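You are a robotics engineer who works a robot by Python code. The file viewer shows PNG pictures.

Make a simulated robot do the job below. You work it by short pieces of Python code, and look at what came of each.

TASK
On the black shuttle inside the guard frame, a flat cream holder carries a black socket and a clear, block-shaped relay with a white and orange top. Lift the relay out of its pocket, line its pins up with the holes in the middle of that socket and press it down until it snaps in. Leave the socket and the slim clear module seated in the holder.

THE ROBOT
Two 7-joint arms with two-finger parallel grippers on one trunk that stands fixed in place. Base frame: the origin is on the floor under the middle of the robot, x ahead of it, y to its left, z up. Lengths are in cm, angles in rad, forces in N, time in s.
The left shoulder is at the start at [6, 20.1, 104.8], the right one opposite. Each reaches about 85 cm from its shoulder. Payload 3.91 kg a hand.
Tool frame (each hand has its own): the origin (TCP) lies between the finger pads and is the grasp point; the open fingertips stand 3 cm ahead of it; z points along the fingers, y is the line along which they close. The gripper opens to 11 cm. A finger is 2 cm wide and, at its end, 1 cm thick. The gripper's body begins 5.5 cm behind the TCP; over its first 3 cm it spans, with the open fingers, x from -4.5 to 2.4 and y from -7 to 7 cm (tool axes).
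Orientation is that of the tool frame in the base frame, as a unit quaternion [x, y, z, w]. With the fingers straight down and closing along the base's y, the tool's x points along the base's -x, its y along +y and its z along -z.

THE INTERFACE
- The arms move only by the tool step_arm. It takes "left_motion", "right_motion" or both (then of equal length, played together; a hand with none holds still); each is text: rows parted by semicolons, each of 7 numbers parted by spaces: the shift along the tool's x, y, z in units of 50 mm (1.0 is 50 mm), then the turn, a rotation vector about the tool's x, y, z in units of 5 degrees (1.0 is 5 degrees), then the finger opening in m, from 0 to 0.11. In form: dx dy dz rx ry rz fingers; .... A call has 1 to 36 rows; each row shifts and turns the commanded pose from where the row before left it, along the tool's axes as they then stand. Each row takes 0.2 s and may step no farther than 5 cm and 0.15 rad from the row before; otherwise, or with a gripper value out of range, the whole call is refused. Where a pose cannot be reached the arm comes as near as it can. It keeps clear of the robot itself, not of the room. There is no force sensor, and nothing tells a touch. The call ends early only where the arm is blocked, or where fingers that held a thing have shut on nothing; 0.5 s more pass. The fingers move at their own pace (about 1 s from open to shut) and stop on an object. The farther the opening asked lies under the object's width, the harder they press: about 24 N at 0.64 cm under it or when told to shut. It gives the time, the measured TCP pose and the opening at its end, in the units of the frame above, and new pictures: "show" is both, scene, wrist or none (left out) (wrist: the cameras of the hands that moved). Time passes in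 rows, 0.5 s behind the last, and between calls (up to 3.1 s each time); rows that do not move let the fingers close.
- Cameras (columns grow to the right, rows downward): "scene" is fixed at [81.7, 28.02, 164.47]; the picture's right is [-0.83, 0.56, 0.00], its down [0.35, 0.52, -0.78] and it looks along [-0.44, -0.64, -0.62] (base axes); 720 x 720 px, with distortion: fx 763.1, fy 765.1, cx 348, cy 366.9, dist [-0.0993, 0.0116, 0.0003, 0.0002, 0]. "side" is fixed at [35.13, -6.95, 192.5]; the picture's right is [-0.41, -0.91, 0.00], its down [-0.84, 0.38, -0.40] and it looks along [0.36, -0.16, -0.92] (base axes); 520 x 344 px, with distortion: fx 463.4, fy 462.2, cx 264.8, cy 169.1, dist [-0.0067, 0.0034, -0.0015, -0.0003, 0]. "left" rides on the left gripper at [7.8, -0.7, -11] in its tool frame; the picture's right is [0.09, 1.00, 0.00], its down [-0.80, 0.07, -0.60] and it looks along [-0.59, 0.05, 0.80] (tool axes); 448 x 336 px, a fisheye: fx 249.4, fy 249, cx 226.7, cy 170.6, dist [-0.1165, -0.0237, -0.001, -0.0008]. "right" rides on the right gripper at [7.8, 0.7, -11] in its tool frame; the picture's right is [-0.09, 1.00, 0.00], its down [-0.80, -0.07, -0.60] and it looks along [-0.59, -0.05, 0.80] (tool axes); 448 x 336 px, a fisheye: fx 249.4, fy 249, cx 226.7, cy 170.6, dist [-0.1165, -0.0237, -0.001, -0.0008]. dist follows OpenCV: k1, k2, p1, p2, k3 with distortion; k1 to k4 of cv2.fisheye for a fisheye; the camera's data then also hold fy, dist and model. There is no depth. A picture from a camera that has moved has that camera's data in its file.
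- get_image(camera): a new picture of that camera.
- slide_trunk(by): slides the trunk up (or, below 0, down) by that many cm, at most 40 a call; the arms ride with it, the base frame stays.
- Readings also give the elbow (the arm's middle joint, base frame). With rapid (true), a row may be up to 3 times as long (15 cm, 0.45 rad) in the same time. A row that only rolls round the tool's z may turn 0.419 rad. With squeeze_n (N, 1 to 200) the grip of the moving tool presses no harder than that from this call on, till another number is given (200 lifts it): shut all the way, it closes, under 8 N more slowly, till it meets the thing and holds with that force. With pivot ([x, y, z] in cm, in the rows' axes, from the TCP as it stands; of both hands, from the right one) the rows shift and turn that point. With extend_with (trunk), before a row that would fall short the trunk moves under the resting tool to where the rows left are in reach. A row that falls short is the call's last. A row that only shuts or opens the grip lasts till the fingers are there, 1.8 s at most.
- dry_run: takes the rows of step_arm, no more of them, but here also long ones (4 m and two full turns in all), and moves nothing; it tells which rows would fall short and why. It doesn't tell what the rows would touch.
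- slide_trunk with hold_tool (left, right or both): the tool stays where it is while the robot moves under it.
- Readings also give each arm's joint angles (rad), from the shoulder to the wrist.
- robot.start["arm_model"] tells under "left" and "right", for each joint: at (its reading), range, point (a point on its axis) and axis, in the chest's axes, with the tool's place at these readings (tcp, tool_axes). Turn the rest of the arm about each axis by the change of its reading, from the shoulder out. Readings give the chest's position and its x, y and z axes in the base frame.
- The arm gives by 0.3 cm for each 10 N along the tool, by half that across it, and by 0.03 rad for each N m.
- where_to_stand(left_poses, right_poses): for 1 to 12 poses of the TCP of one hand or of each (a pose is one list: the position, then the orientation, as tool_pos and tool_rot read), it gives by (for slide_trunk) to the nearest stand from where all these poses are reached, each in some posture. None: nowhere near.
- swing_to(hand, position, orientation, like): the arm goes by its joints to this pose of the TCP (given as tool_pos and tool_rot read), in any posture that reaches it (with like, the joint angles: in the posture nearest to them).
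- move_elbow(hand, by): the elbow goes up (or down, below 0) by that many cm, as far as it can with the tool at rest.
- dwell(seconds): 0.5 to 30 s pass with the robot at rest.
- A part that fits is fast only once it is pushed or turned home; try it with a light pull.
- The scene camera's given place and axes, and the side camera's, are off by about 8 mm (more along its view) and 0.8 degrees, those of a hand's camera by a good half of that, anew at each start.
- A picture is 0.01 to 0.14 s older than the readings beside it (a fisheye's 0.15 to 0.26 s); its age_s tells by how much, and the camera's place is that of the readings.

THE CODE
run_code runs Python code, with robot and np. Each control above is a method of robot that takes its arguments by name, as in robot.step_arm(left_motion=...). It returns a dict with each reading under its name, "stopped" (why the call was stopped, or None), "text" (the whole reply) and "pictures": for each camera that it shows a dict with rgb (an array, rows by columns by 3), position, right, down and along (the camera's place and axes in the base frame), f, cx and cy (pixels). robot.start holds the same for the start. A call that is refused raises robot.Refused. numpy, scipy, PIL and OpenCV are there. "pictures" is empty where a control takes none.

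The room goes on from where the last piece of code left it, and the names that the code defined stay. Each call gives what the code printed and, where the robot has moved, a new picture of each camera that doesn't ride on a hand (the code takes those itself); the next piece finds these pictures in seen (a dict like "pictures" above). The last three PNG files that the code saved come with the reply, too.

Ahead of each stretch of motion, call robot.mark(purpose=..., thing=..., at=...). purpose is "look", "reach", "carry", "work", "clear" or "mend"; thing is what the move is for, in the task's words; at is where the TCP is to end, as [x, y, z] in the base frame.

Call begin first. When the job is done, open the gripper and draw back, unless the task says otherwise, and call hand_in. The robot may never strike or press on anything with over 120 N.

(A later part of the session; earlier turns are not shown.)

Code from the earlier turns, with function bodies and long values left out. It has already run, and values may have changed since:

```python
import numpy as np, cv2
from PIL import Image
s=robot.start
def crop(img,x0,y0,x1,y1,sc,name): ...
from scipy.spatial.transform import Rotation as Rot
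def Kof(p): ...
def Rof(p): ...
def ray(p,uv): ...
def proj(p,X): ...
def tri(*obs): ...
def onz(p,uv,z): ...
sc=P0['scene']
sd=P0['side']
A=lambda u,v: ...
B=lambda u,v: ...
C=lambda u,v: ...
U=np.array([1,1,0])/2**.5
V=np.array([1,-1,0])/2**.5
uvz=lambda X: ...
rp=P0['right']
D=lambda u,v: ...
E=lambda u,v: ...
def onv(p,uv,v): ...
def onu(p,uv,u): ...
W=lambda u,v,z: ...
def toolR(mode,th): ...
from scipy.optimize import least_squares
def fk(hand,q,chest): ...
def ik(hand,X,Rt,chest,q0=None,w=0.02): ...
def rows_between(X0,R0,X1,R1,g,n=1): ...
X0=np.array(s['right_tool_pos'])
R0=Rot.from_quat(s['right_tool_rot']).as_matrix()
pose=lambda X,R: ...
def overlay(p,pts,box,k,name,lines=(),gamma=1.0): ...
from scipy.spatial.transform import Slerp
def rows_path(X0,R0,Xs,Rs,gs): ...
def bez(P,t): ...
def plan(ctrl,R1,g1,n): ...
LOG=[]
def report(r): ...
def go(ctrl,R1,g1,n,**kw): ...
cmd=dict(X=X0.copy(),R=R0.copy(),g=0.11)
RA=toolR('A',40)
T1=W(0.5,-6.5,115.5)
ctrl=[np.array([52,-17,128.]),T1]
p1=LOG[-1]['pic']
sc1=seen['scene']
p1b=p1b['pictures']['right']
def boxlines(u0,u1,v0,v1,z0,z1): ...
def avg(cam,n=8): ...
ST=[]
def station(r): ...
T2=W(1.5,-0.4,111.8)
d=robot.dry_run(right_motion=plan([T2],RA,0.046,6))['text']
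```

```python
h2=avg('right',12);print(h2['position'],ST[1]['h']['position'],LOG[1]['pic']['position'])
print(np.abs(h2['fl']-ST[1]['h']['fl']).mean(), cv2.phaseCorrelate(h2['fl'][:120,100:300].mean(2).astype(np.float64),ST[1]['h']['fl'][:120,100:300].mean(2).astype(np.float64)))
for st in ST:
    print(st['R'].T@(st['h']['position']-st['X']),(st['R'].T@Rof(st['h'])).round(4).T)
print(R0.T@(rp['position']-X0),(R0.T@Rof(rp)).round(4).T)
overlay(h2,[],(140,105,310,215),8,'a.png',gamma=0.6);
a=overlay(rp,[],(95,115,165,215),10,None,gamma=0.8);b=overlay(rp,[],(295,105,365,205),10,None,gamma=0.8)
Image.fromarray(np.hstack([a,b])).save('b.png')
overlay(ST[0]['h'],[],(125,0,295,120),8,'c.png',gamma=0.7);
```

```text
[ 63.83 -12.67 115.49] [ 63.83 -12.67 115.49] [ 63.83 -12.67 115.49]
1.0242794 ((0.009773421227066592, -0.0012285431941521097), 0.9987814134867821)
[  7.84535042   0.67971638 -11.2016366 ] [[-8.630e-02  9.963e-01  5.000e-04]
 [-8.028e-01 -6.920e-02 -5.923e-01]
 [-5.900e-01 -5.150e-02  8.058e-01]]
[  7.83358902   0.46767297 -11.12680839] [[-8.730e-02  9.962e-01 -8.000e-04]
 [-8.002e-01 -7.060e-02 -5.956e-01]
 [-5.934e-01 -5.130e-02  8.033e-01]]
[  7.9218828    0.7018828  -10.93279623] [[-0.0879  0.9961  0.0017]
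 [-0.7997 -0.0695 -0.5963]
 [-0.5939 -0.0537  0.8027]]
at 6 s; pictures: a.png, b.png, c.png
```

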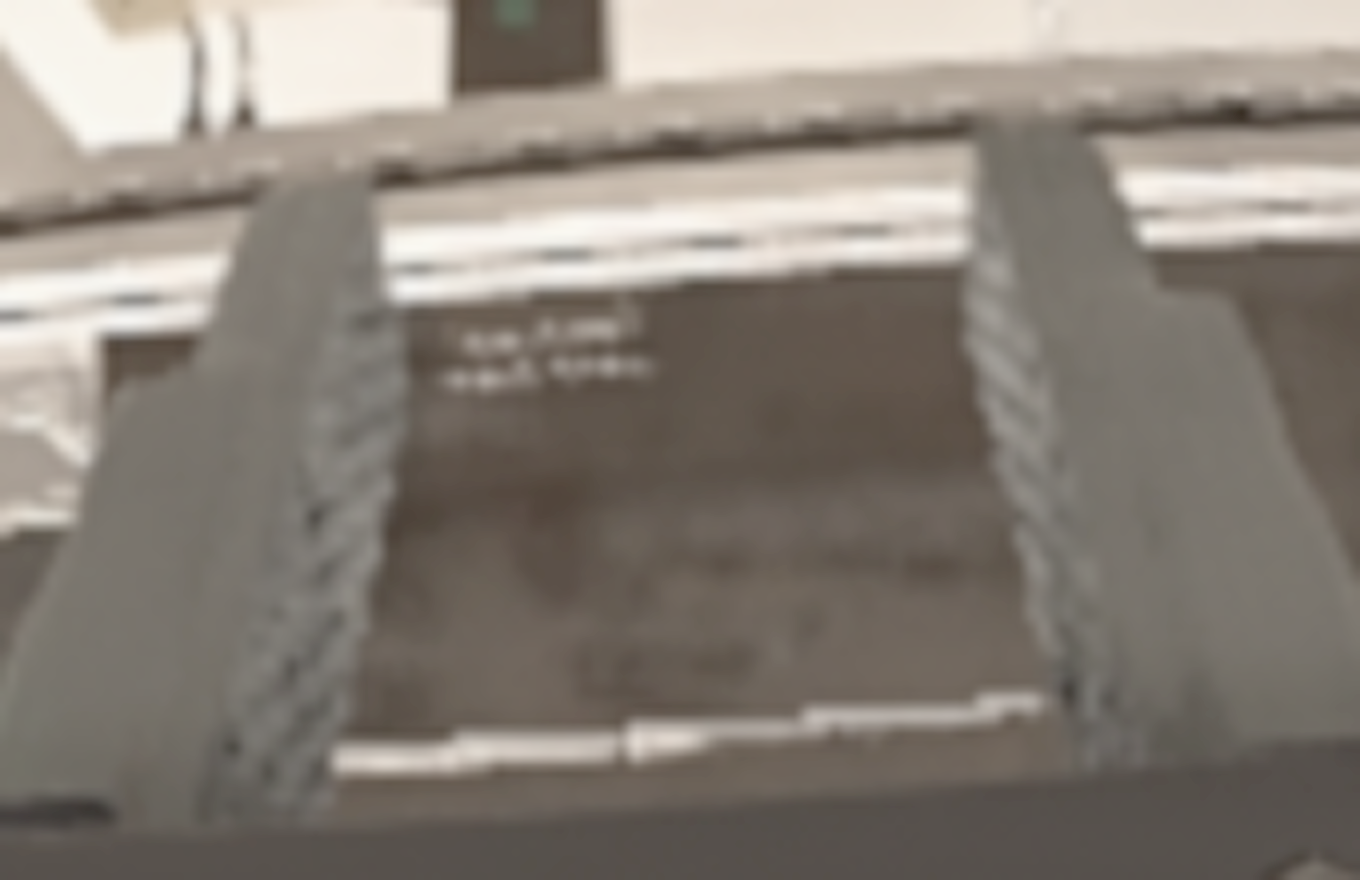

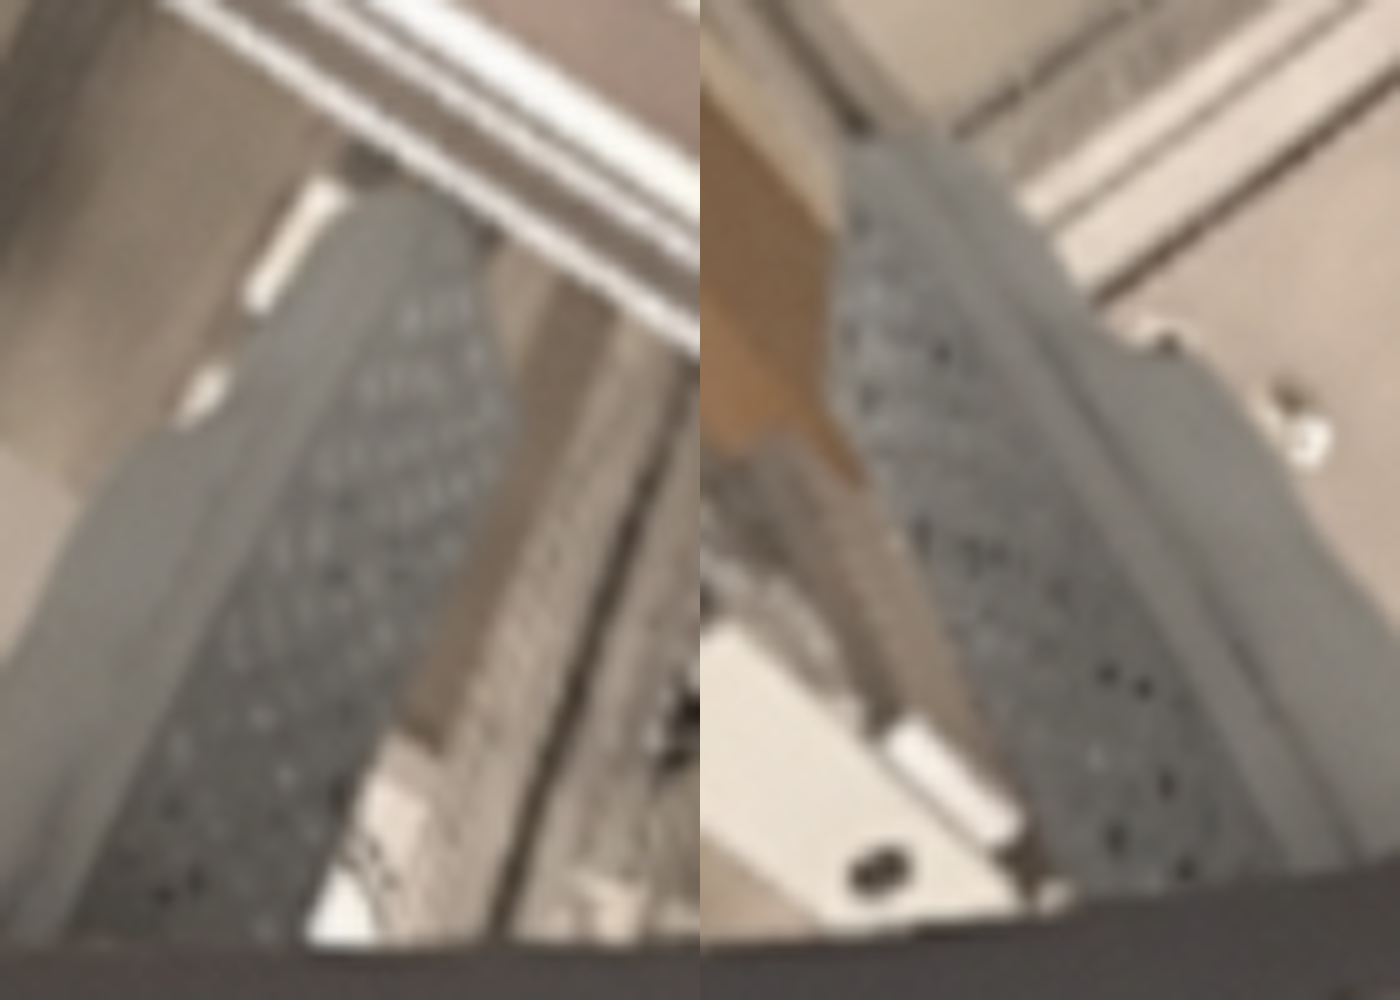

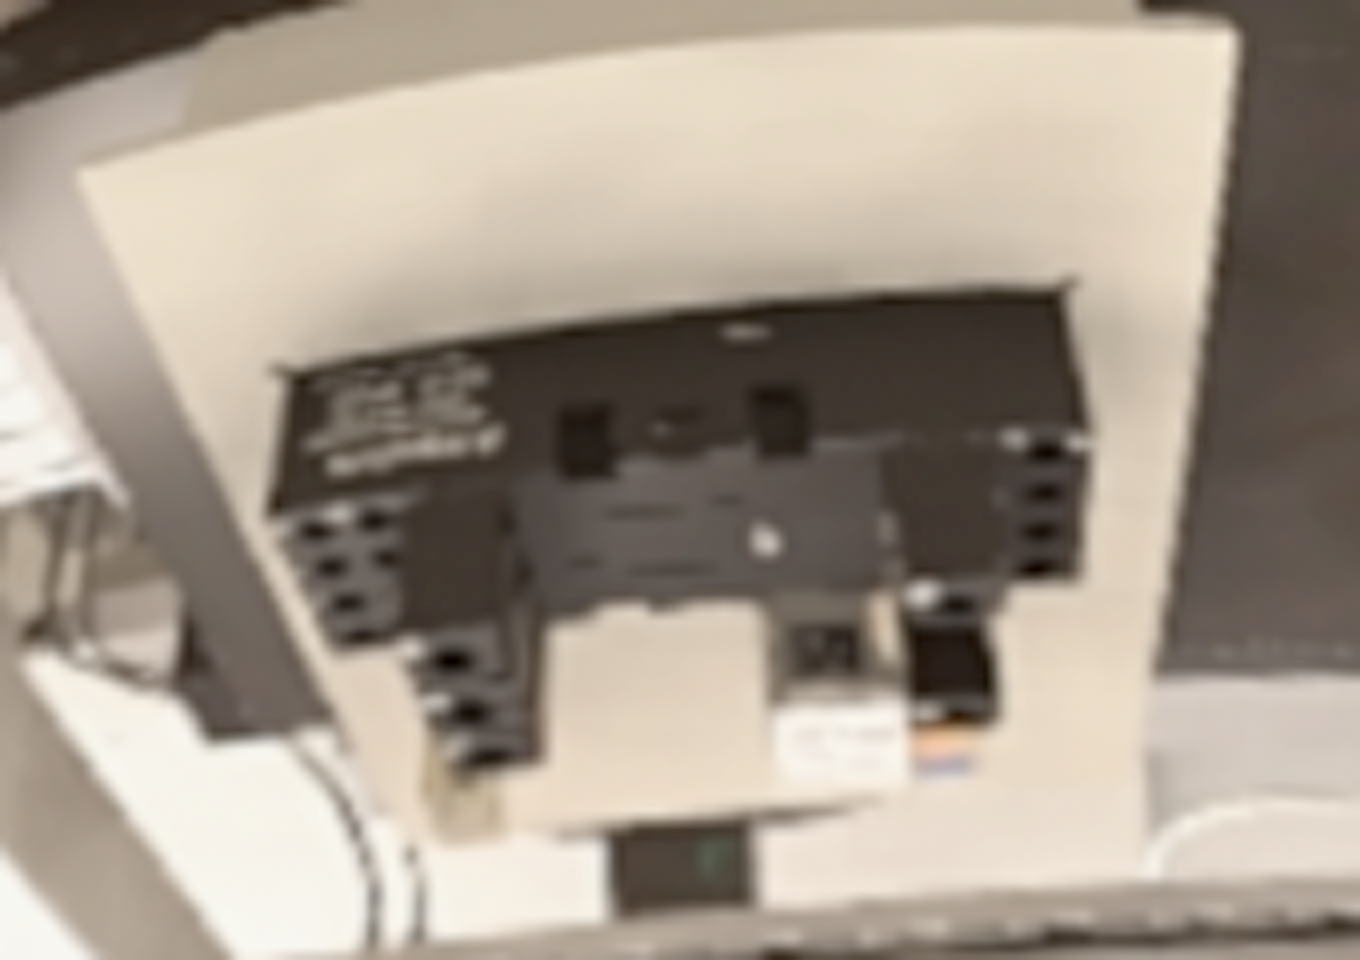

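```python
def cv(x0,y0,k): return lambda u,v:np.array([x0+(u+.5)/k-.5,y0+(v+.5)/k-.5])
H1=cv(125,0,8);H2=cv(100,0,7);F2=cv(140,105,8);FL=cv(95,115,10);FR=cv(225,105,10);G=cv(0,0,2.5);S1=cv(365,100,7);S2=cv(540,300,5)
OB={'sc':dict(s1=D(390,910),s2=D(675,958),s3=D(966,297),r1=D(149,765),r2=D(338,796),e1=D(613,765),e2=D(545,753),e3=D(479,742),e4=D(411,730),tN=D(622,547),tF=D(412,510),b1=D(792,170),b2=D(702,156),b3=D(610,142),
  hFL=A(77,570),hFR=A(343,108),hNR=A(1080,225),hNL=A(893,725),wa=D(205,394),wb=D(362,415),wc=D(303,535),wd=D(145,512),org=D(215,553),dot=A(192,211),stud=(83.0,690.3),m1=D(265,286),m2=D(385,300),m3=D(421,234)),
 'sd':dict(s2=E(128,598),s3=E(785,826),hFL=B(355,115),hFR=B(772,256),hNR=B(562,797),hNL=B(123,641),wa=E(582,178),wb=E(532,307),wc=E(412,268),wd=E(475,143),org=E(396,200),dot=B(803,186),stud=C(514,358),stud2=C(450,382),stud3=C(488,307),dot2=C(566,251),dot3=C(522,236),m2=E(862,372),m3=E(938,392)),
 0:dict(s3=H1(278,371),s2=H1(1070,284),e1=H1(1047,451),e2=H1(1044,493),e3=H1(1040,531),e4=H1(1036,566),tN=H1(955,604),b1=H1(450,661),b2=H1(467,712),b3=H1(487,757),hNR=H1(77,170),hNL=H1(1240,27),wb=H1(775,710),wc=H1(905,703),stud=G(842,128),stud2=G(933,98),stud3=G(888,181),dot2=G(784,224),dot3=G(842,227)),
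 1:dict(s3=H2(148,237),s2=H2(1080,77),e1=H2(1049,265),e2=H2(1048,319),e3=H2(1046,370),e4=H2(1044,417),tN=H2(925,447),tF=H2(940,603),b1=H2(287,552),b2=H2(327,614),b3=H2(362,671),wb=H2(729,601),wc=H2(880,587),wd=H2(900,682),wa=H2(750,695),org=H2(938,634),m1=H2(467,592),stud=G(886,98),stud2=G(986,73),stud3=G(936,167),dot2=G(807,217),dot3=G(875,221))}
# tool-fixed observations: (name, sign x, y, pixel)
TIP=[(1,-2.29,F2(368,176)),(1,2.29,F2(975,125)),(-1,-2.29,F2(410,375)),(-1,2.29,F2(964,320)),(1,-5.5,FL(455,190)),(-1,-5.5,FL(523,430)),(1,5.5,FR(843,140)),(-1,5.5,FR(825,385))]
SCR=[(-1,0,G(219,562)),(-1,1,G(343,567)),(1,1,G(762,544)),(1,0,G(906,521))]
XL=np.array(s['left_tool_pos']);RL=Rot.from_quat(s['left_tool_rot']).as_matrix()
SCT=[(X0,R0,-1,-5.5,S1(165,585)),(X0,R0,1,-5.5,S1(255,556)),(X0,R0,-1,5.5,S1(608,850)),(XL,RL,-1,-5.5,S2(93,557)),(XL,RL,-1,5.5,S2(603,950))]
Rc0=Rof(dict(right=[-0.0872,0.9962,0],down=[-0.8008,-0.0700,-0.5948],along=[-0.5925,-0.0518,0.8039]));tc0=np.array([7.82,0.68,-11.0])
def fproj(p,Rc,tc,X):
    c=(np.atleast_2d(X)-tc)@Rc;x=c[:,0]/c[:,2];y=c[:,1]/c[:,2];r2=x*x+y*y;k=p['dist']
    if p['model']=='fisheye':
        r=np.sqrt(r2)+1e-12;t=np.arctan(r);f=t*(1+k[0]*t**2+k[1]*t**4+k[2]*t**6+k[3]*t**8)/r;xd=x*f;yd=y*f
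    else:
        f=1+k[0]*r2+k[1]*r2**2;xd=x*f+2*k[2]*x*y+k[3]*(r2+2*x*x);yd=y*f+k[2]*(r2+2*y*y)+2*k[3]*x*y
    return np.c_[p['f']*xd+p['cx'],p['fy']*yd+p['cy']]
rv=lambda a:Rot.from_rotvec(np.radians(a)).as_matrix()
def toolprior(st):
    Rk=Rof(st['h'])@Rc0.T;Xk=st['h']['position']-Rk@tc0
    return (Xk+st['X']+st['cmd']['X'])/3,Rot.from_matrix([Rk,st['R'],st['cmd']['R']]).mean().as_matrix()
def bundle():
    sts=[k for k in OB if isinstance(k,int)]
    names=sorted({n for o in OB.values() for n in o})
    pic={'sc':sc,'sd':sd,**{i:ST[i]['h'] for i in sts}}
    P=[]
    for n in names:
        o=[(pic[k],OB[k][n]) for k in OB if n in OB[k]]
        P.append(tri(*o)[0] if len(o)>1 else onz(*o[0],102.55))
    pri={i:toolprior(ST[i]) for i in sts};n0=26+6*len(sts)
    x0=np.r_[np.zeros(18),0.9,3,2.4,-6.3,5.5,3.2,0,102.55,np.zeros(6*len(sts)),np.ravel(P)]
    def unpack(x):
        cams={'sc':(rv(x[3:6])@Rof(sc),sc['position']+x[:3]),'sd':(rv(x[9:12])@Rof(sd),sd['position']+x[6:9])}
        he=(rv(x[15:18])@Rc0,tc0+x[12:15]);tools={}
        for j,i in enumerate(sts):
            d=x[26+6*j:32+6*j];X=pri[i][0]+d[:3];R=rv(d[3:])@pri[i][1];tools[i]=(X,R);cams[i]=(R@he[0],X+R@he[1])
        return cams,he,tools,dict(zip(names,x[n0:].reshape(-1,3)))
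    def f(x,show=False):
        cams,he,tools,Pn=unpack(x);r=[]
        for k in OB:
            ns=list(OB[k]);e=fproj(pic[k],*cams[k],np.array([Pn[n] for n in ns]))-np.array([OB[k][n] for n in ns])
            sg=np.array([1.0 if n.startswith('stud') else .5 if n[0] in 'whom' else .25 for n in ns])
            if show: print(k,{n:tuple(a.round(1).tolist()) for n,a in zip(ns,e) if np.abs(a).max()>.45},np.sqrt((e**2).mean()).round(2))
            r.append((e/sg[:,None]).ravel())
        a,zt,sx,sz,y0,y1,yaw,zh=x[18:26]
        e=fproj(rp,*he,np.array([[sg*a,y,zt] for sg,y,_ in TIP]))-np.array([t[2] for t in TIP]);r.append((e/np.array([[.4,.5 if t[0]>0 else 1.5] for t in TIP])).ravel())
        if show: print('tip',e.round(1).tolist())
        e=fproj(rp,*he,np.array([[sx,sg*(y0,y1)[i],sz] for sg,i,_ in SCR]))-np.array([t[2] for t in SCR]);r.append(e.ravel()/.5)
        if show: print('scr',e.round(1).tolist())
        e=fproj(sc,*cams['sc'],np.array([X+R@[sg*a,y,zt] for X,R,sg,y,_ in SCT]))-np.array([t[4] for t in SCT]);r.append(e.ravel()/1.3)
        if show: print('sct',e.round(1).tolist())
        r+=[x[:12]/.8,x[12:18]/.45,[(a-.95)/.1,(zt-3)/.05,(sx-2.4)/.3,(sz+6.3)/1]]
        r.append(x[26:n0]/np.tile([.07]*3+[.15]*3,len(sts)))
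        Uy=rv([0,0,yaw])@U;Vy=rv([0,0,yaw])@V
        r.append([(Pn[n][2]-zh)/.02 for n in names if n in('s1','s2','s3','r1','r2','r3','r4','m1','m2','m3') or n[0]=='h'])
        r.append([(Pn[p]-Pn[q])@Vy/.02 for p,q in[('s2','s3'),('hFL','hFR'),('hNL','hNR'),('m2','m3')]])
        r.append([(Pn[p]-Pn[q])@Uy/.02 for p,q in[('s2','s1'),('hFL','hNL'),('hFR','hNR'),('r1','r2'),('m1','m2'),('e1','e2'),('e2','e3'),('e3','e4'),('tN','tF'),('b1','b2'),('b2','b3')]])
        r.append([(Pn[p]-Pn[q])[2]/.02 for p,q in[('e1','e2'),('e2','e3'),('e3','e4'),('tN','tF'),('b1','b2'),('b2','b3'),('wa','wb'),('wb','wc'),('wc','wd'),('dot','dot2'),('dot2','dot3')]])
        return np.concatenate([np.ravel(a) for a in r])
    res=least_squares(f,x0,loss='soft_l1',f_scale=2);x=res.x;f(x,True)
    cov=np.linalg.inv(res.jac.T@res.jac);print('par',x[:n0].round(2),'\nsd',np.sqrt(np.diag(cov))[:26].round(2))
    cams,he,tools,Pn=unpack(x)
    for n in names: print(n,uvz(Pn[n]),end='; ')
    for i in sts: print('\ntool',i,uvz(tools[i][0]),np.degrees(Rot.from_matrix(RA.T@tools[i][1]).as_rotvec()).round(2))
    return cams,he,tools,Pn,x
cams,he,tools,Pn,xx=bundle()
```

```text
sc {'hNL': (-0.4, -0.5), 'wb': (0.3, 0.5)} 0.2
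sd {'hNR': (-0.6, -0.0), 'hNL': (-0.6, -0.1), 'wd': (-0.5, -0.1), 'stud': (-0.6, -0.0)} 0.27
0 {'hNR': (-0.5, -0.3)} 0.18
1 {'wc': (0.5, -0.0), 'wd': (-0.1, -0.6)} 0.17
tip [[0.9, 0.1], [-1.4, 0.4], [0.3, 0.5], [0.6, 1.9], [-0.2, -0.9], [-0.3, -1.3], [-0.0, 0.1], [-0.1, 0.6]]
scr [[0.1, 0.3], [-0.2, 0.2], [-0.2, -0.3], [0.1, -0.2]]
sct [[0.4, 0.6], [0.5, 0.7], [-0.8, 0.1], [1.6, 0.2], [0.0, -2.1]]
par [-1.4000e-01 -8.8000e-01  1.3000e-01  9.0000e-02 -4.2000e-01  1.2000e-01
 -3.2000e-01  1.1000e-01  5.7000e-01 -3.9000e-01 -6.0000e-02 -4.0000e-02
 -3.4000e-01 -3.0000e-02  1.3000e-01 -5.9000e-01  1.2000e-01 -6.0000e-02
  9.4000e-01  2.9900e+00  2.2900e+00 -6.3100e+00  4.5000e+00  2.4700e+00
  6.0000e-02  1.0244e+02 -2.0000e-02 -3.0000e-02 -0.0000e+00  5.0000e-02
  1.4000e-01  1.7000e-01 -2.0000e-02  5.0000e-02  1.0000e-02  3.0000e-02
 -1.7000e-01 -1.1000e-01] 
sd [0.33 0.22 0.22 0.17 0.21 0.18 0.47 0.48 0.48 0.3  0.31 0.21 0.06 0.05
 0.07 0.13 0.23 0.14 0.03 0.05 0.2  0.19 0.18 0.1  0.17 0.1 ]
b1 [ -2.92  -2.67 107.08]; b2 [ -2.93  -1.62 107.07]; b3 [ -2.93  -0.56 107.06]; dot [-6.24 14.01 98.12]; dot2 [14.83 13.95 98.12]; dot3 [19.44 13.97 98.12]; e1 [  3.54  -2.75 104.92]; e2 [  3.54  -1.97 104.92]; e3 [  3.53  -1.21 104.91]; e4 [  3.52  -0.44 104.9 ]; hFL [  5.86   9.22 102.44]; hFR [ -6.42   9.24 102.45]; hNL [  5.84  -7.7  102.44]; hNR [ -6.43  -7.68 102.44]; m1 [ -3.73   4.96 102.44]; m2 [ -3.73   3.46 102.45]; m3 [ -4.81   3.46 102.44]; org [  2.34   2.13 105.77]; r1 [  2.93   3.44 102.44]; r2 [  2.92   1.19 102.45]; s1 [4.1700e+00 5.0000e-02 1.0244e+02]; s2 [  4.17  -3.23 102.46]; s3 [ -5.15  -3.23 102.45]; stud [ 14.29   0.67 100.38]; stud2 [ 18.39  -3.69 100.75]; stud3 [ 18.42   4.42 100.71]; tF [  2.33  -0.41 107.06]; tN [  2.32  -2.76 107.06]; wa [  0.22   3.26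 105.63]; wb [  0.24   1.34 105.63]; wc [  1.82   1.35 105.63]; wd [  1.87   3.25 105.64]; 
tool 0 [  0.5   -6.58 115.49] [-0.03  0.11 -0.05]

tool 1 [  1.46  -0.58 112.  ] [-0.03 -0.2   0.31]
at 6 s; pictures: none, as the robot has not moved
```

```python
def rect(p,cam,fn,ar,br,k,gamma=0.6,grid=0.5,lo=None,hi=None):
    a=np.arange(ar[0],ar[1],1/k);b=np.arange(br[1],br[0],-1/k);aa,bb=np.meshgrid(a,b)
    X=fn(aa.ravel()[:,None],bb.ravel()[:,None]);uv=fproj(p,*cam,X).astype(np.float32)
    src=p.get('fl',p['rgb'].astype(np.float32))
    im=cv2.remap(src,uv[:,0].reshape(aa.shape),uv[:,1].reshape(aa.shape),cv2.INTER_CUBIC)
    lo=lo or 0;hi=hi or 255
    im=np.ascontiguousarray((255*np.clip((im-lo)/(hi-lo),0,1)**gamma).astype(np.uint8))
    for t in np.arange(np.ceil(ar[0]/grid)*grid,ar[1],grid):
        x=int(round((t-ar[0])*k));cv2.line(im,(x,0),(x,8),(0,255,0),1);cv2.putText(im,'%g'%t,(x-10,20),0,.4,(0,255,0),1)
        for t2 in np.arange(np.ceil(br[0]/grid)*grid,br[1],grid): cv2.circle(im,(x,int(round((br[1]-t2)*k))),1,(0,255,0),-1)
    for t in np.arange(np.ceil(br[0]/grid)*grid,br[1],grid):
        y=int(round((br[1]-t)*k));cv2.putText(im,'%g'%t,(2,y+4),0,.4,(0,255,0),1)
    return im
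vs=[(sc,cams['sc']),(sd,cams['sd']),(ST[0]['h'],cams[0]),(h2,cams[1])]
ims=[rect(p,c,lambda a,b:W(a,b,104.92),(-3.5,3.5),(-3.6,0.4),100,0.8,lo=15,hi=130) for p,c in vs]
Image.fromarray(np.vstack([np.hstack(ims[:2]),np.hstack(ims[2:])])).save('a.png')
ims=[rect(p,c,lambda a,b:W(a,b,105.62),(-1,4),(0,4.5),100,1.5) for p,c in vs]
Image.fromarray(np.vstack([np.hstack(ims[:2]),np.hstack(ims[2:])])).save('b.png')
ims=[rect(sc,cams['sc'],lambda a,b:W(2.85,a,b),(0,4.5),(101.5,106.5),120,1),rect(sc,cams['sc'],lambda a,b:W(a,1.28,b),(-1,4),(101.5,106.5),120,.7)]
Image.fromarray(np.hstack(ims)).save('c.png')
```

```text
at 6 s; pictures: a.png, b.png, c.png
```

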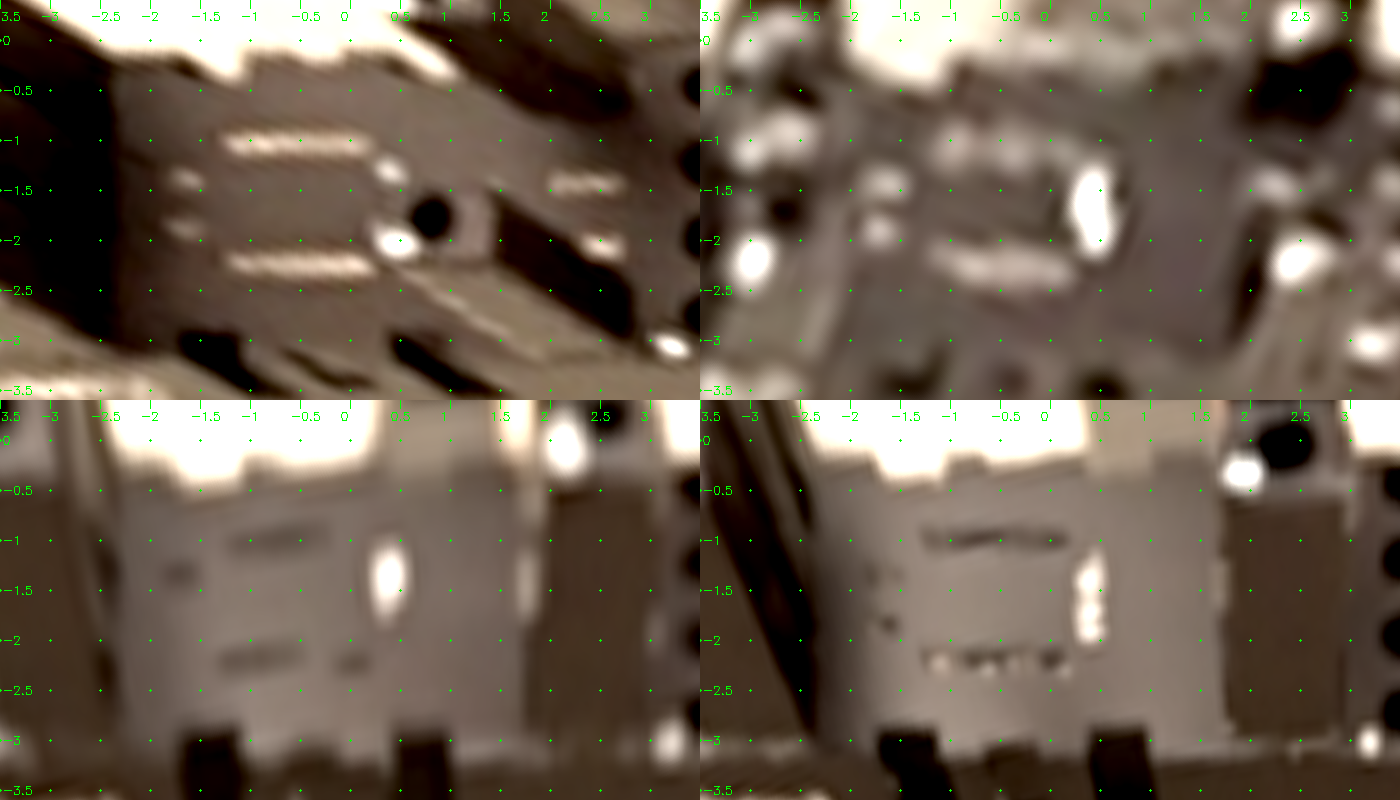

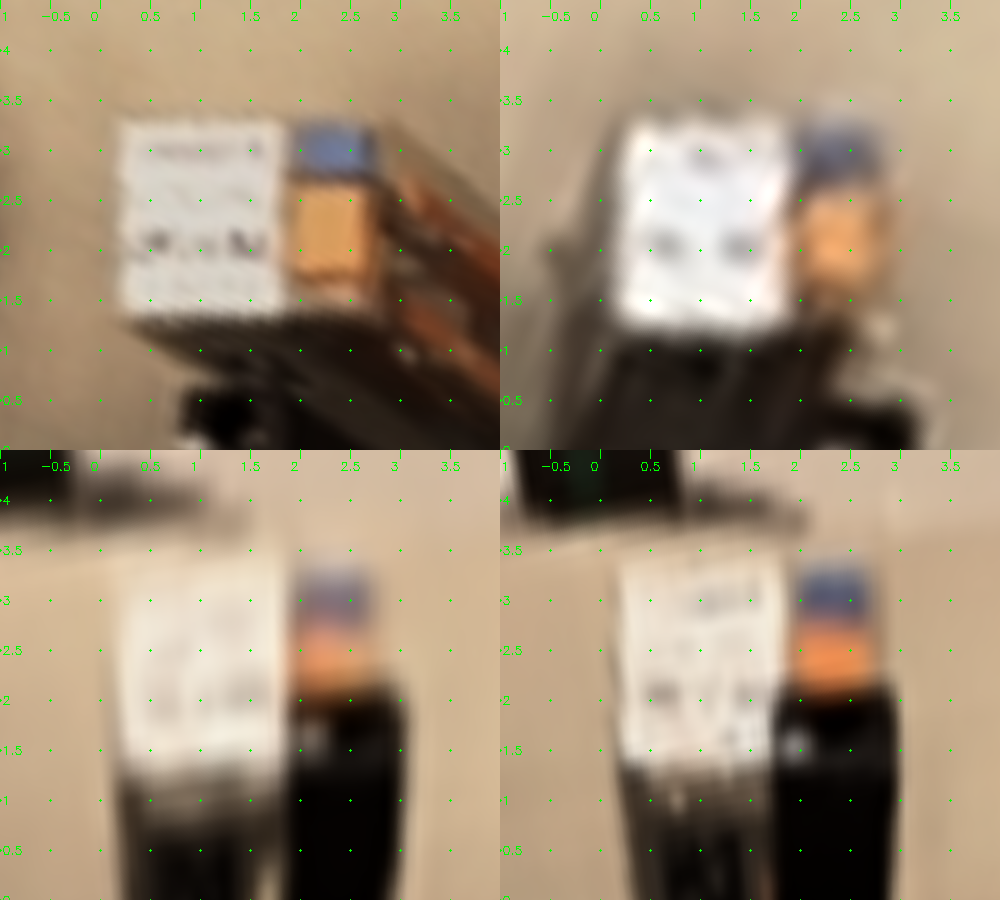

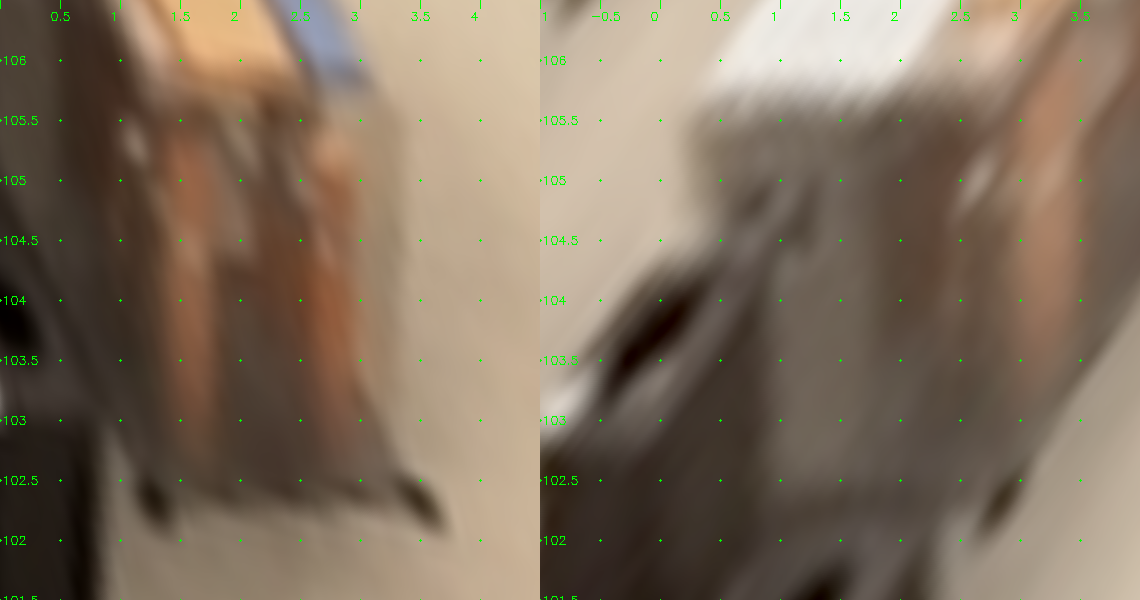

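```python
Xt,Rt=tools[1]
tf=lambda x,y,z:Xt+x*Rt[:,0]+y*Rt[:,1]+z*Rt[:,2]
ims=[rect(ST[1]['sc'],cams['sc'],lambda a,b:tf(a,y,b),(-2.5,2.5),(-4,4),90,.8) for y in (2.29,3.2)]
ims.append(rect(rp,he,lambda a,b:np.c_[a,5.5+0*a,b],(-2.5,2.5),(-4,4),90,.8))
Image.fromarray(np.hstack(ims)).save('a.png')
ims=[rect(p,c,lambda a,b:W(a,b,107.06),(-4,3.5),(-3.6,0.6),90,0.8,lo=15,hi=160) for p,c in vs]
Image.fromarray(np.vstack([np.hstack(ims[:2]),np.hstack(ims[2:])])).save('b.png')
RG=toolR('A',37)
for T in (W(1.5,1.25,107.4),W(1.5,1.25,109.5),W(0,0.5,112),W(-.5,-2.7,112.5)):
    print(robot.dry_run(right_motion=plan([T],RG,0.04,6))['text'],ik('right',T,RG,np.array([.21,-.09,104.74]),LOG[-1]['right_joint angles'])[0].round(2))
```

```text
every row is in reach [-0.06  1.07  0.5   0.57 -1.34  1.37  1.12]
every row is in reach [-0.09  1.08  0.5   0.49 -1.33  1.41  1.06]
every row is in reach [-0.08  1.    0.51  0.56 -1.32  1.44  1.07]
every row is in reach [-0.07  0.9   0.51  0.76 -1.31  1.44  1.19]
at 6 s; pictures: scene, side, a.png, b.png
```

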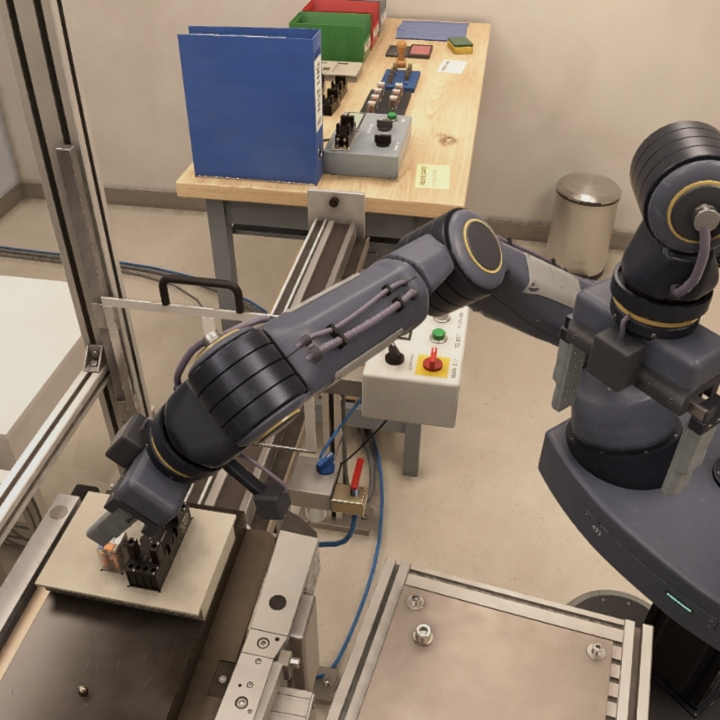

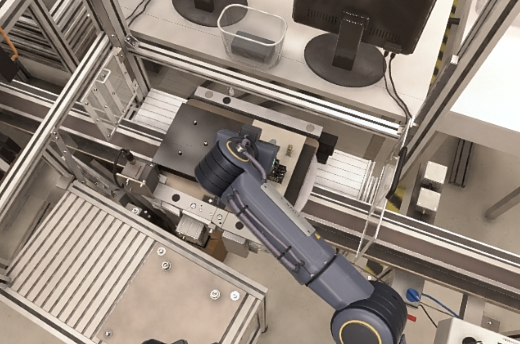

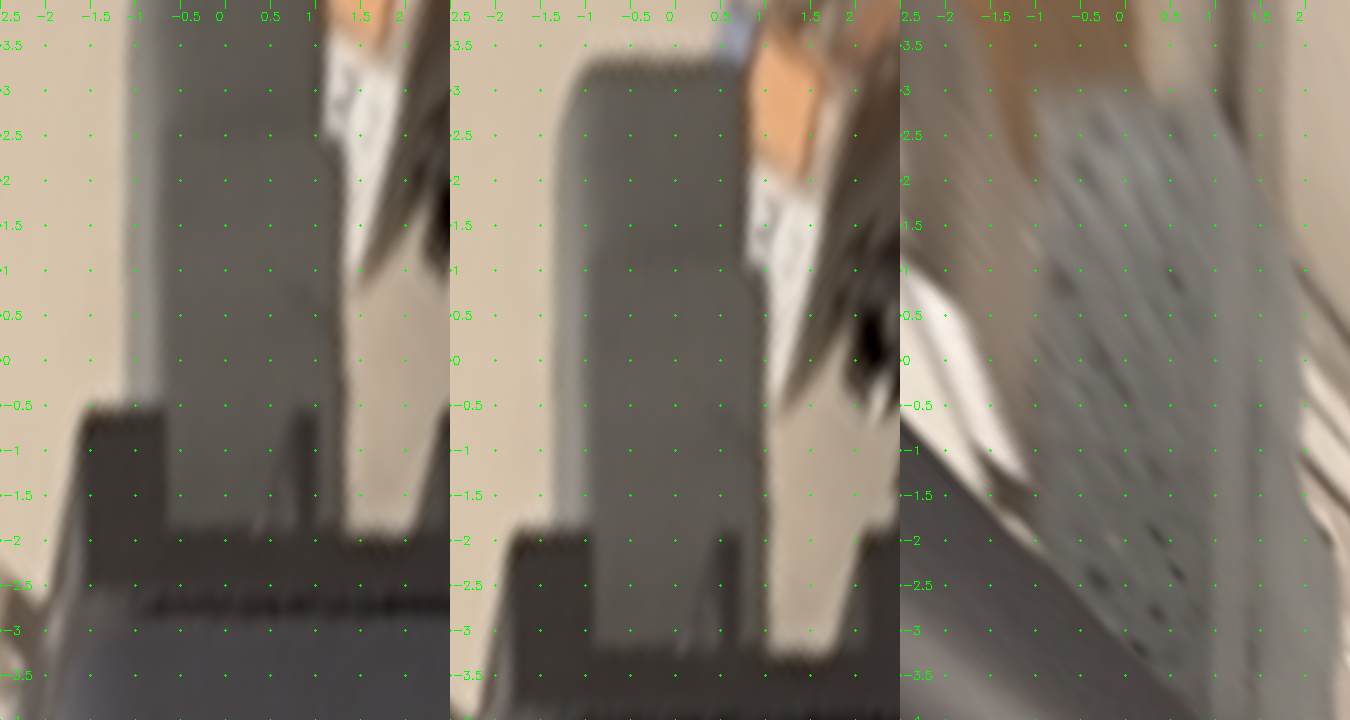

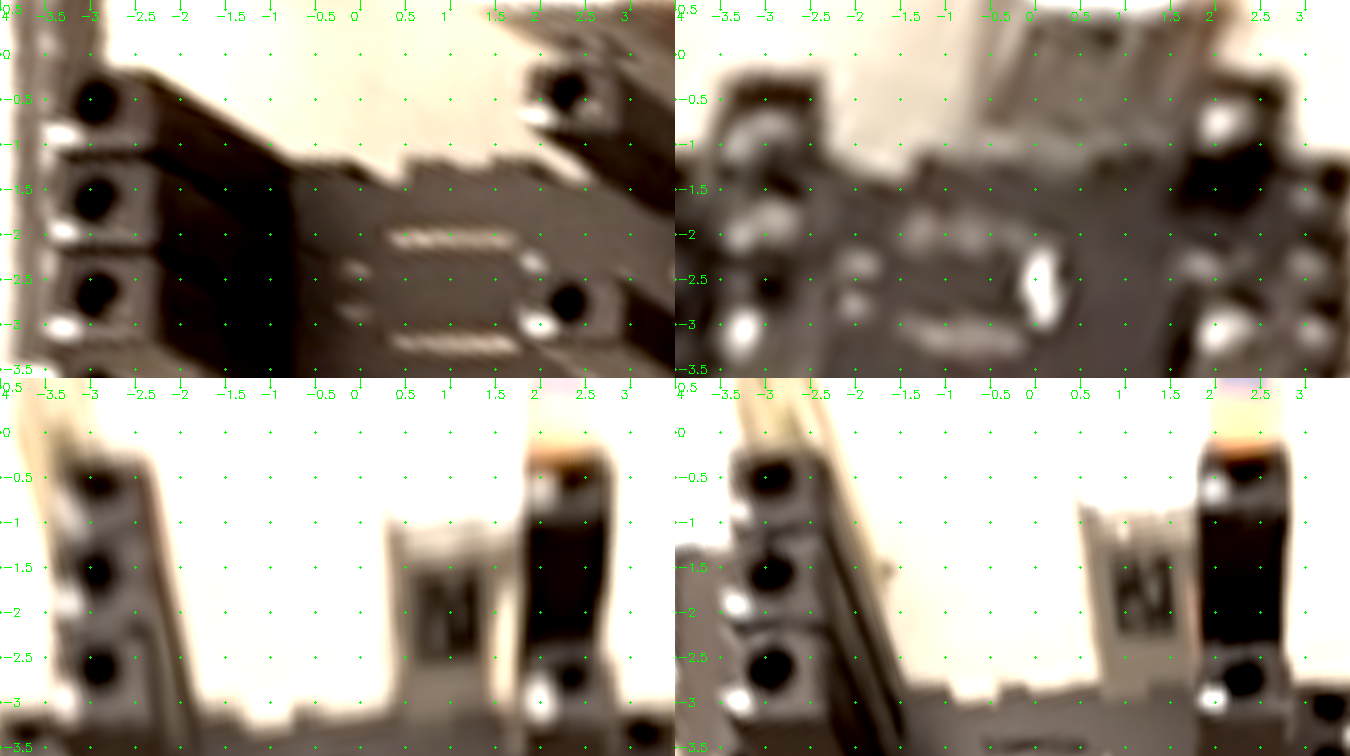

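```python
T3=W(1.5,1.27,107.4)
robot.mark(purpose='reach',thing='relay',at=[float(x) for x in T3])
r=go([W(1.5,1.1,110.3),T3],RG,0.040,8);st=station(r)
print(uvz(toolprior(st)[0]))
overlay(st['h'],[],(100,40,290,190),7,'b.png',gamma=0.6)
overlay(st['sc'],[],(60,440,230,610),6,'c.png',gamma=0.8);
```

```text
stopped None | uvz [  1.56   1.1  107.45] cmd [  1.5    1.27 107.4 ] rot err(deg,tool) [ 0.17 -0.05 -0.04] w 4.2 q [-0.065, 1.058, 0.48, 0.578, -1.326, 1.372, 1.124] chest [0.22, -0.09, 104.74]
[  1.45   1.1  107.47]
at 8 s; pictures: scene, side, b.png, c.png
```

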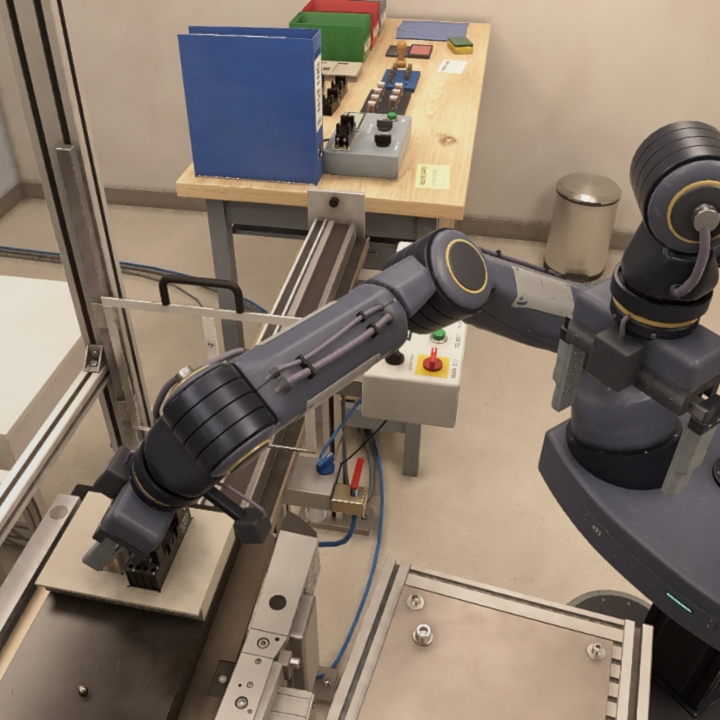

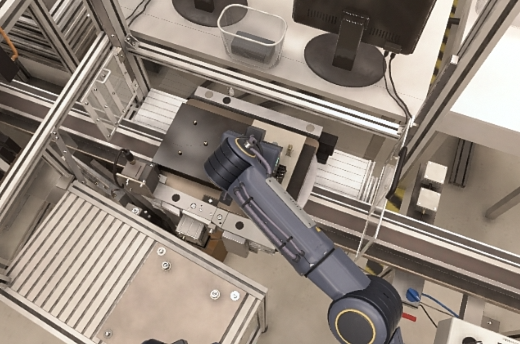

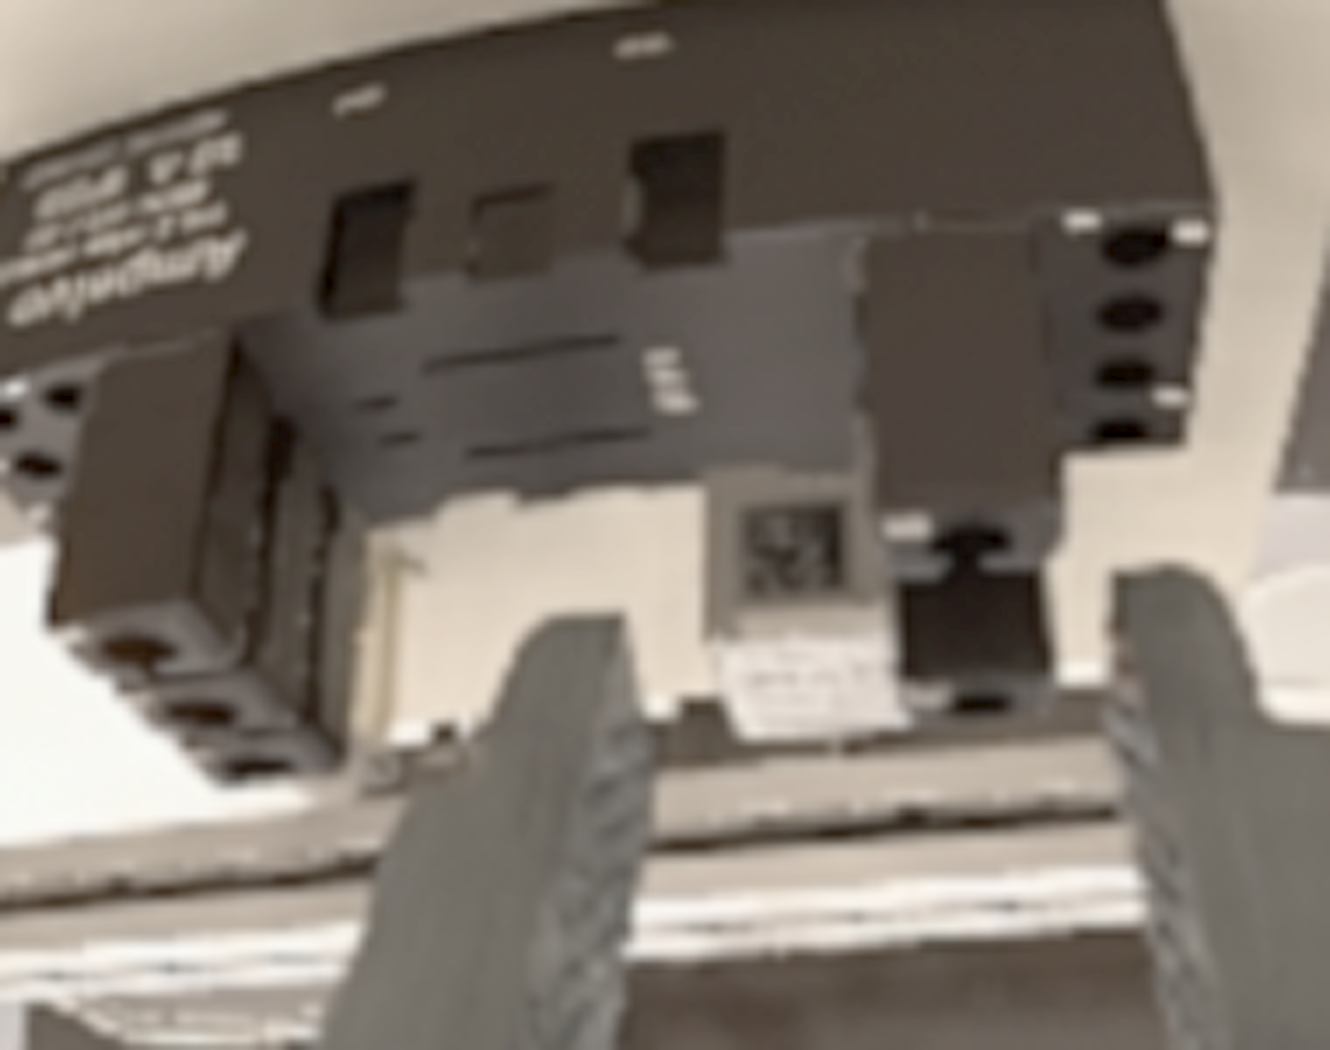

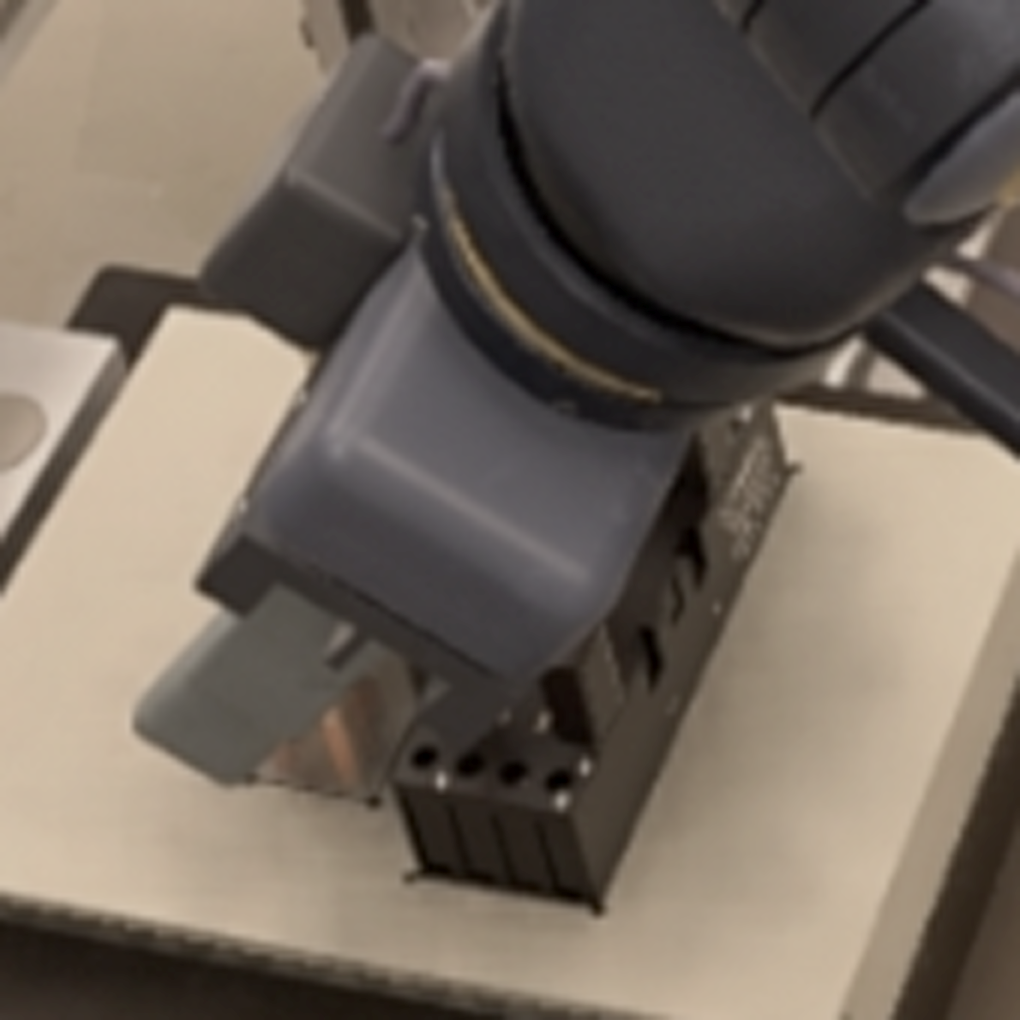

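```python
H3=cv(100,40,7)
OB[2]=dict(e1=H3(1135,246),e2=H3(1130,314),e3=H3(1125,375),e4=H3(1120,430),tN=H3(968,544),tF=H3(982,702),b1=H3(137,651),b2=H3(199,714),b3=H3(253,767),wb=H3(719,642),wc=H3(888,630),wd=H3(908,724),wa=H3(741,738),
  sNa=H3(424,366),sNb=H3(622,340),sFa=H3(465,454),sFb=H3(652,431),cN=H3(377,404),cF=H3(400,440),k1=H3(360,99),k2=H3(644,45),qr=H3(793,548))
OB[1].update(sNa=H2(505,364),sNb=H2(668,338),sFa=H2(533,440),sFb=H2(686,417),k1=H2(461,181),k2=H2(679,140),qr=H2(794,527))
OB['sc'].update(sNa=D(726,410),sNb=D(686,508),sFa=D(628,391),sFb=D(584,490),cN=D(712,372),cF=D(673,366))
TIP+=[(1,-2.1,H3(624,613)),(1,2.1,H3(1113,571))]
TIP=[t for t in TIP if not(t[0]==1 and abs(abs(t[1])-2.29)<.01)]
cams,he,tools,Pn,xx=bundle()
h3=ST[2]['h']
Image.fromarray(np.hstack([rect(h3,cams[2],lambda a,b:W(a,b,104.92),(-3.5,3.5),(-4,1),100,0.8,lo=15,hi=130),rect(h3,cams[2],lambda a,b:W(a,1.28,b),(-2,5),(102.5,107.5),100,1)])).save('a.png')
overlay(h3,[],(0,0,448,200),3,'b.png',gamma=0.7);
```

```text
sc {'tF': (0.2, 0.5), 'hNL': (-0.4, -0.5), 'wb': (0.2, 1.0), 'wd': (-0.3, -0.8)} 0.23
sd {'hFR': (-0.5, -0.2), 'hNR': (-0.6, -0.0), 'hNL': (-0.6, -0.1), 'wc': (0.6, -0.3), 'stud': (-0.6, 0.0)} 0.28
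0 {'hNR': (-0.5, -0.2), 'wc': (-0.9, -0.1)} 0.22
1 {'wd': (-1.0, -0.6), 'sNa': (0.6, -0.1)} 0.23
2 {'wb': (-0.5, 0.7), 'wc': (1.8, 0.3), 'wd': (1.0, -0.2)} 0.36
tip [[0.3, 0.6], [0.6, 1.9], [-0.1, -0.5], [-0.3, -1.2], [-0.1, 0.5], [-0.1, 0.7], [0.8, -0.3], [-1.6, 0.1]]
scr [[0.2, 0.3], [-0.2, 0.2], [-0.2, -0.3], [0.1, -0.2]]
sct [[0.5, 0.6], [0.4, 0.8], [-0.7, 0.2], [1.5, 0.1], [-0.2, -2.2]]
par [-9.0000e-02 -8.5000e-01  9.0000e-02  1.0000e-01 -3.4000e-01  1.5000e-01
 -3.1000e-01  7.0000e-02  6.3000e-01 -3.5000e-01 -2.0000e-02 -6.0000e-02
 -3.4000e-01 -2.0000e-02  1.3000e-01 -5.7000e-01  1.6000e-01 -3.0000e-02
  9.3000e-01  2.9900e+00  2.2800e+00 -6.2800e+00  4.5300e+00  2.4800e+00
  9.0000e-02  1.0237e+02 -3.0000e-02 -2.0000e-02 -4.0000e-02  8.0000e-02
  2.0000e-01  1.7000e-01 -4.0000e-02  5.0000e-02 -5.0000e-02  8.0000e-02
 -1.1000e-01 -1.3000e-01  2.0000e-02 -1.0000e-02  1.2000e-01 -9.0000e-02
 -7.0000e-02  1.0000e-02] 
sd [0.32 0.21 0.21 0.16 0.2  0.18 0.46 0.47 0.48 0.3  0.3  0.21 0.06 0.04
 0.07 0.13 0.21 0.13 0.03 0.05 0.2  0.18 0.17 0.09 0.17 0.1 ]
b1 [ -2.93  -2.69 107.  ]; b2 [ -2.94  -1.63 107.  ]; b3 [ -2.95  -0.59 106.99]; cF [ -1.65  -1.44 104.9 ]; cN [ -1.69  -1.87 104.85]; dot [-6.28 14.02 98.  ]; dot2 [14.83 13.95 98.  ]; dot3 [19.44 13.97 98.  ]; e1 [  3.54  -2.77 104.85]; e2 [  3.54  -2.   104.85]; e3 [  3.53  -1.24 104.84]; e4 [  3.53  -0.48 104.83]; hFL [  5.86   9.2  102.37]; hFR [ -6.43   9.22 102.37]; hNL [  5.83  -7.73 102.36]; hNR [ -6.45  -7.7  102.37]; k1 [ -1.68  -3.17 102.87]; k2 [  0.39  -3.08 102.74]; m1 [ -3.74   4.94 102.36]; m2 [ -3.75   3.44 102.37]; m3 [ -4.83   3.44 102.37]; org [  2.33   2.12 105.69]; qr [  0.93   1.31 104.66]; r1 [  2.92   3.42 102.36]; r2 [  2.91   1.17 102.37]; s1 [4.1700e+00 2.0000e-02 1.0237e+02]; s2 [  4.16  -3.26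 102.38]; s3 [ -5.17  -3.25 102.37]; sFa [ -1.27  -1.03 104.84]; sFb [  0.18  -1.1  104.91]; sNa [ -1.26  -2.19 104.8 ]; sNb [  0.2   -2.31 104.93]; stud [ 14.29   0.64 100.3 ]; stud2 [ 18.39  -3.72 100.68]; stud3 [ 18.43   4.41 100.61]; tF [  2.33  -0.43 106.97]; tN [  2.31  -2.77 106.99]; wa [  0.19   3.28 105.51]; wb [  0.25   1.34 105.51]; wc [  1.76   1.36 105.5 ]; wd [  1.78   3.28 105.51]; 
tool 0 [  0.5   -6.6  115.45] [-0.01  0.17 -0.07]

tool 1 [  1.45  -0.59 111.94] [-0.01 -0.12  0.32]

tool 2 [  1.45   1.13 107.58] [ 0.15  2.85 -0.02]
at 8 s; pictures: a.png, b.png
```

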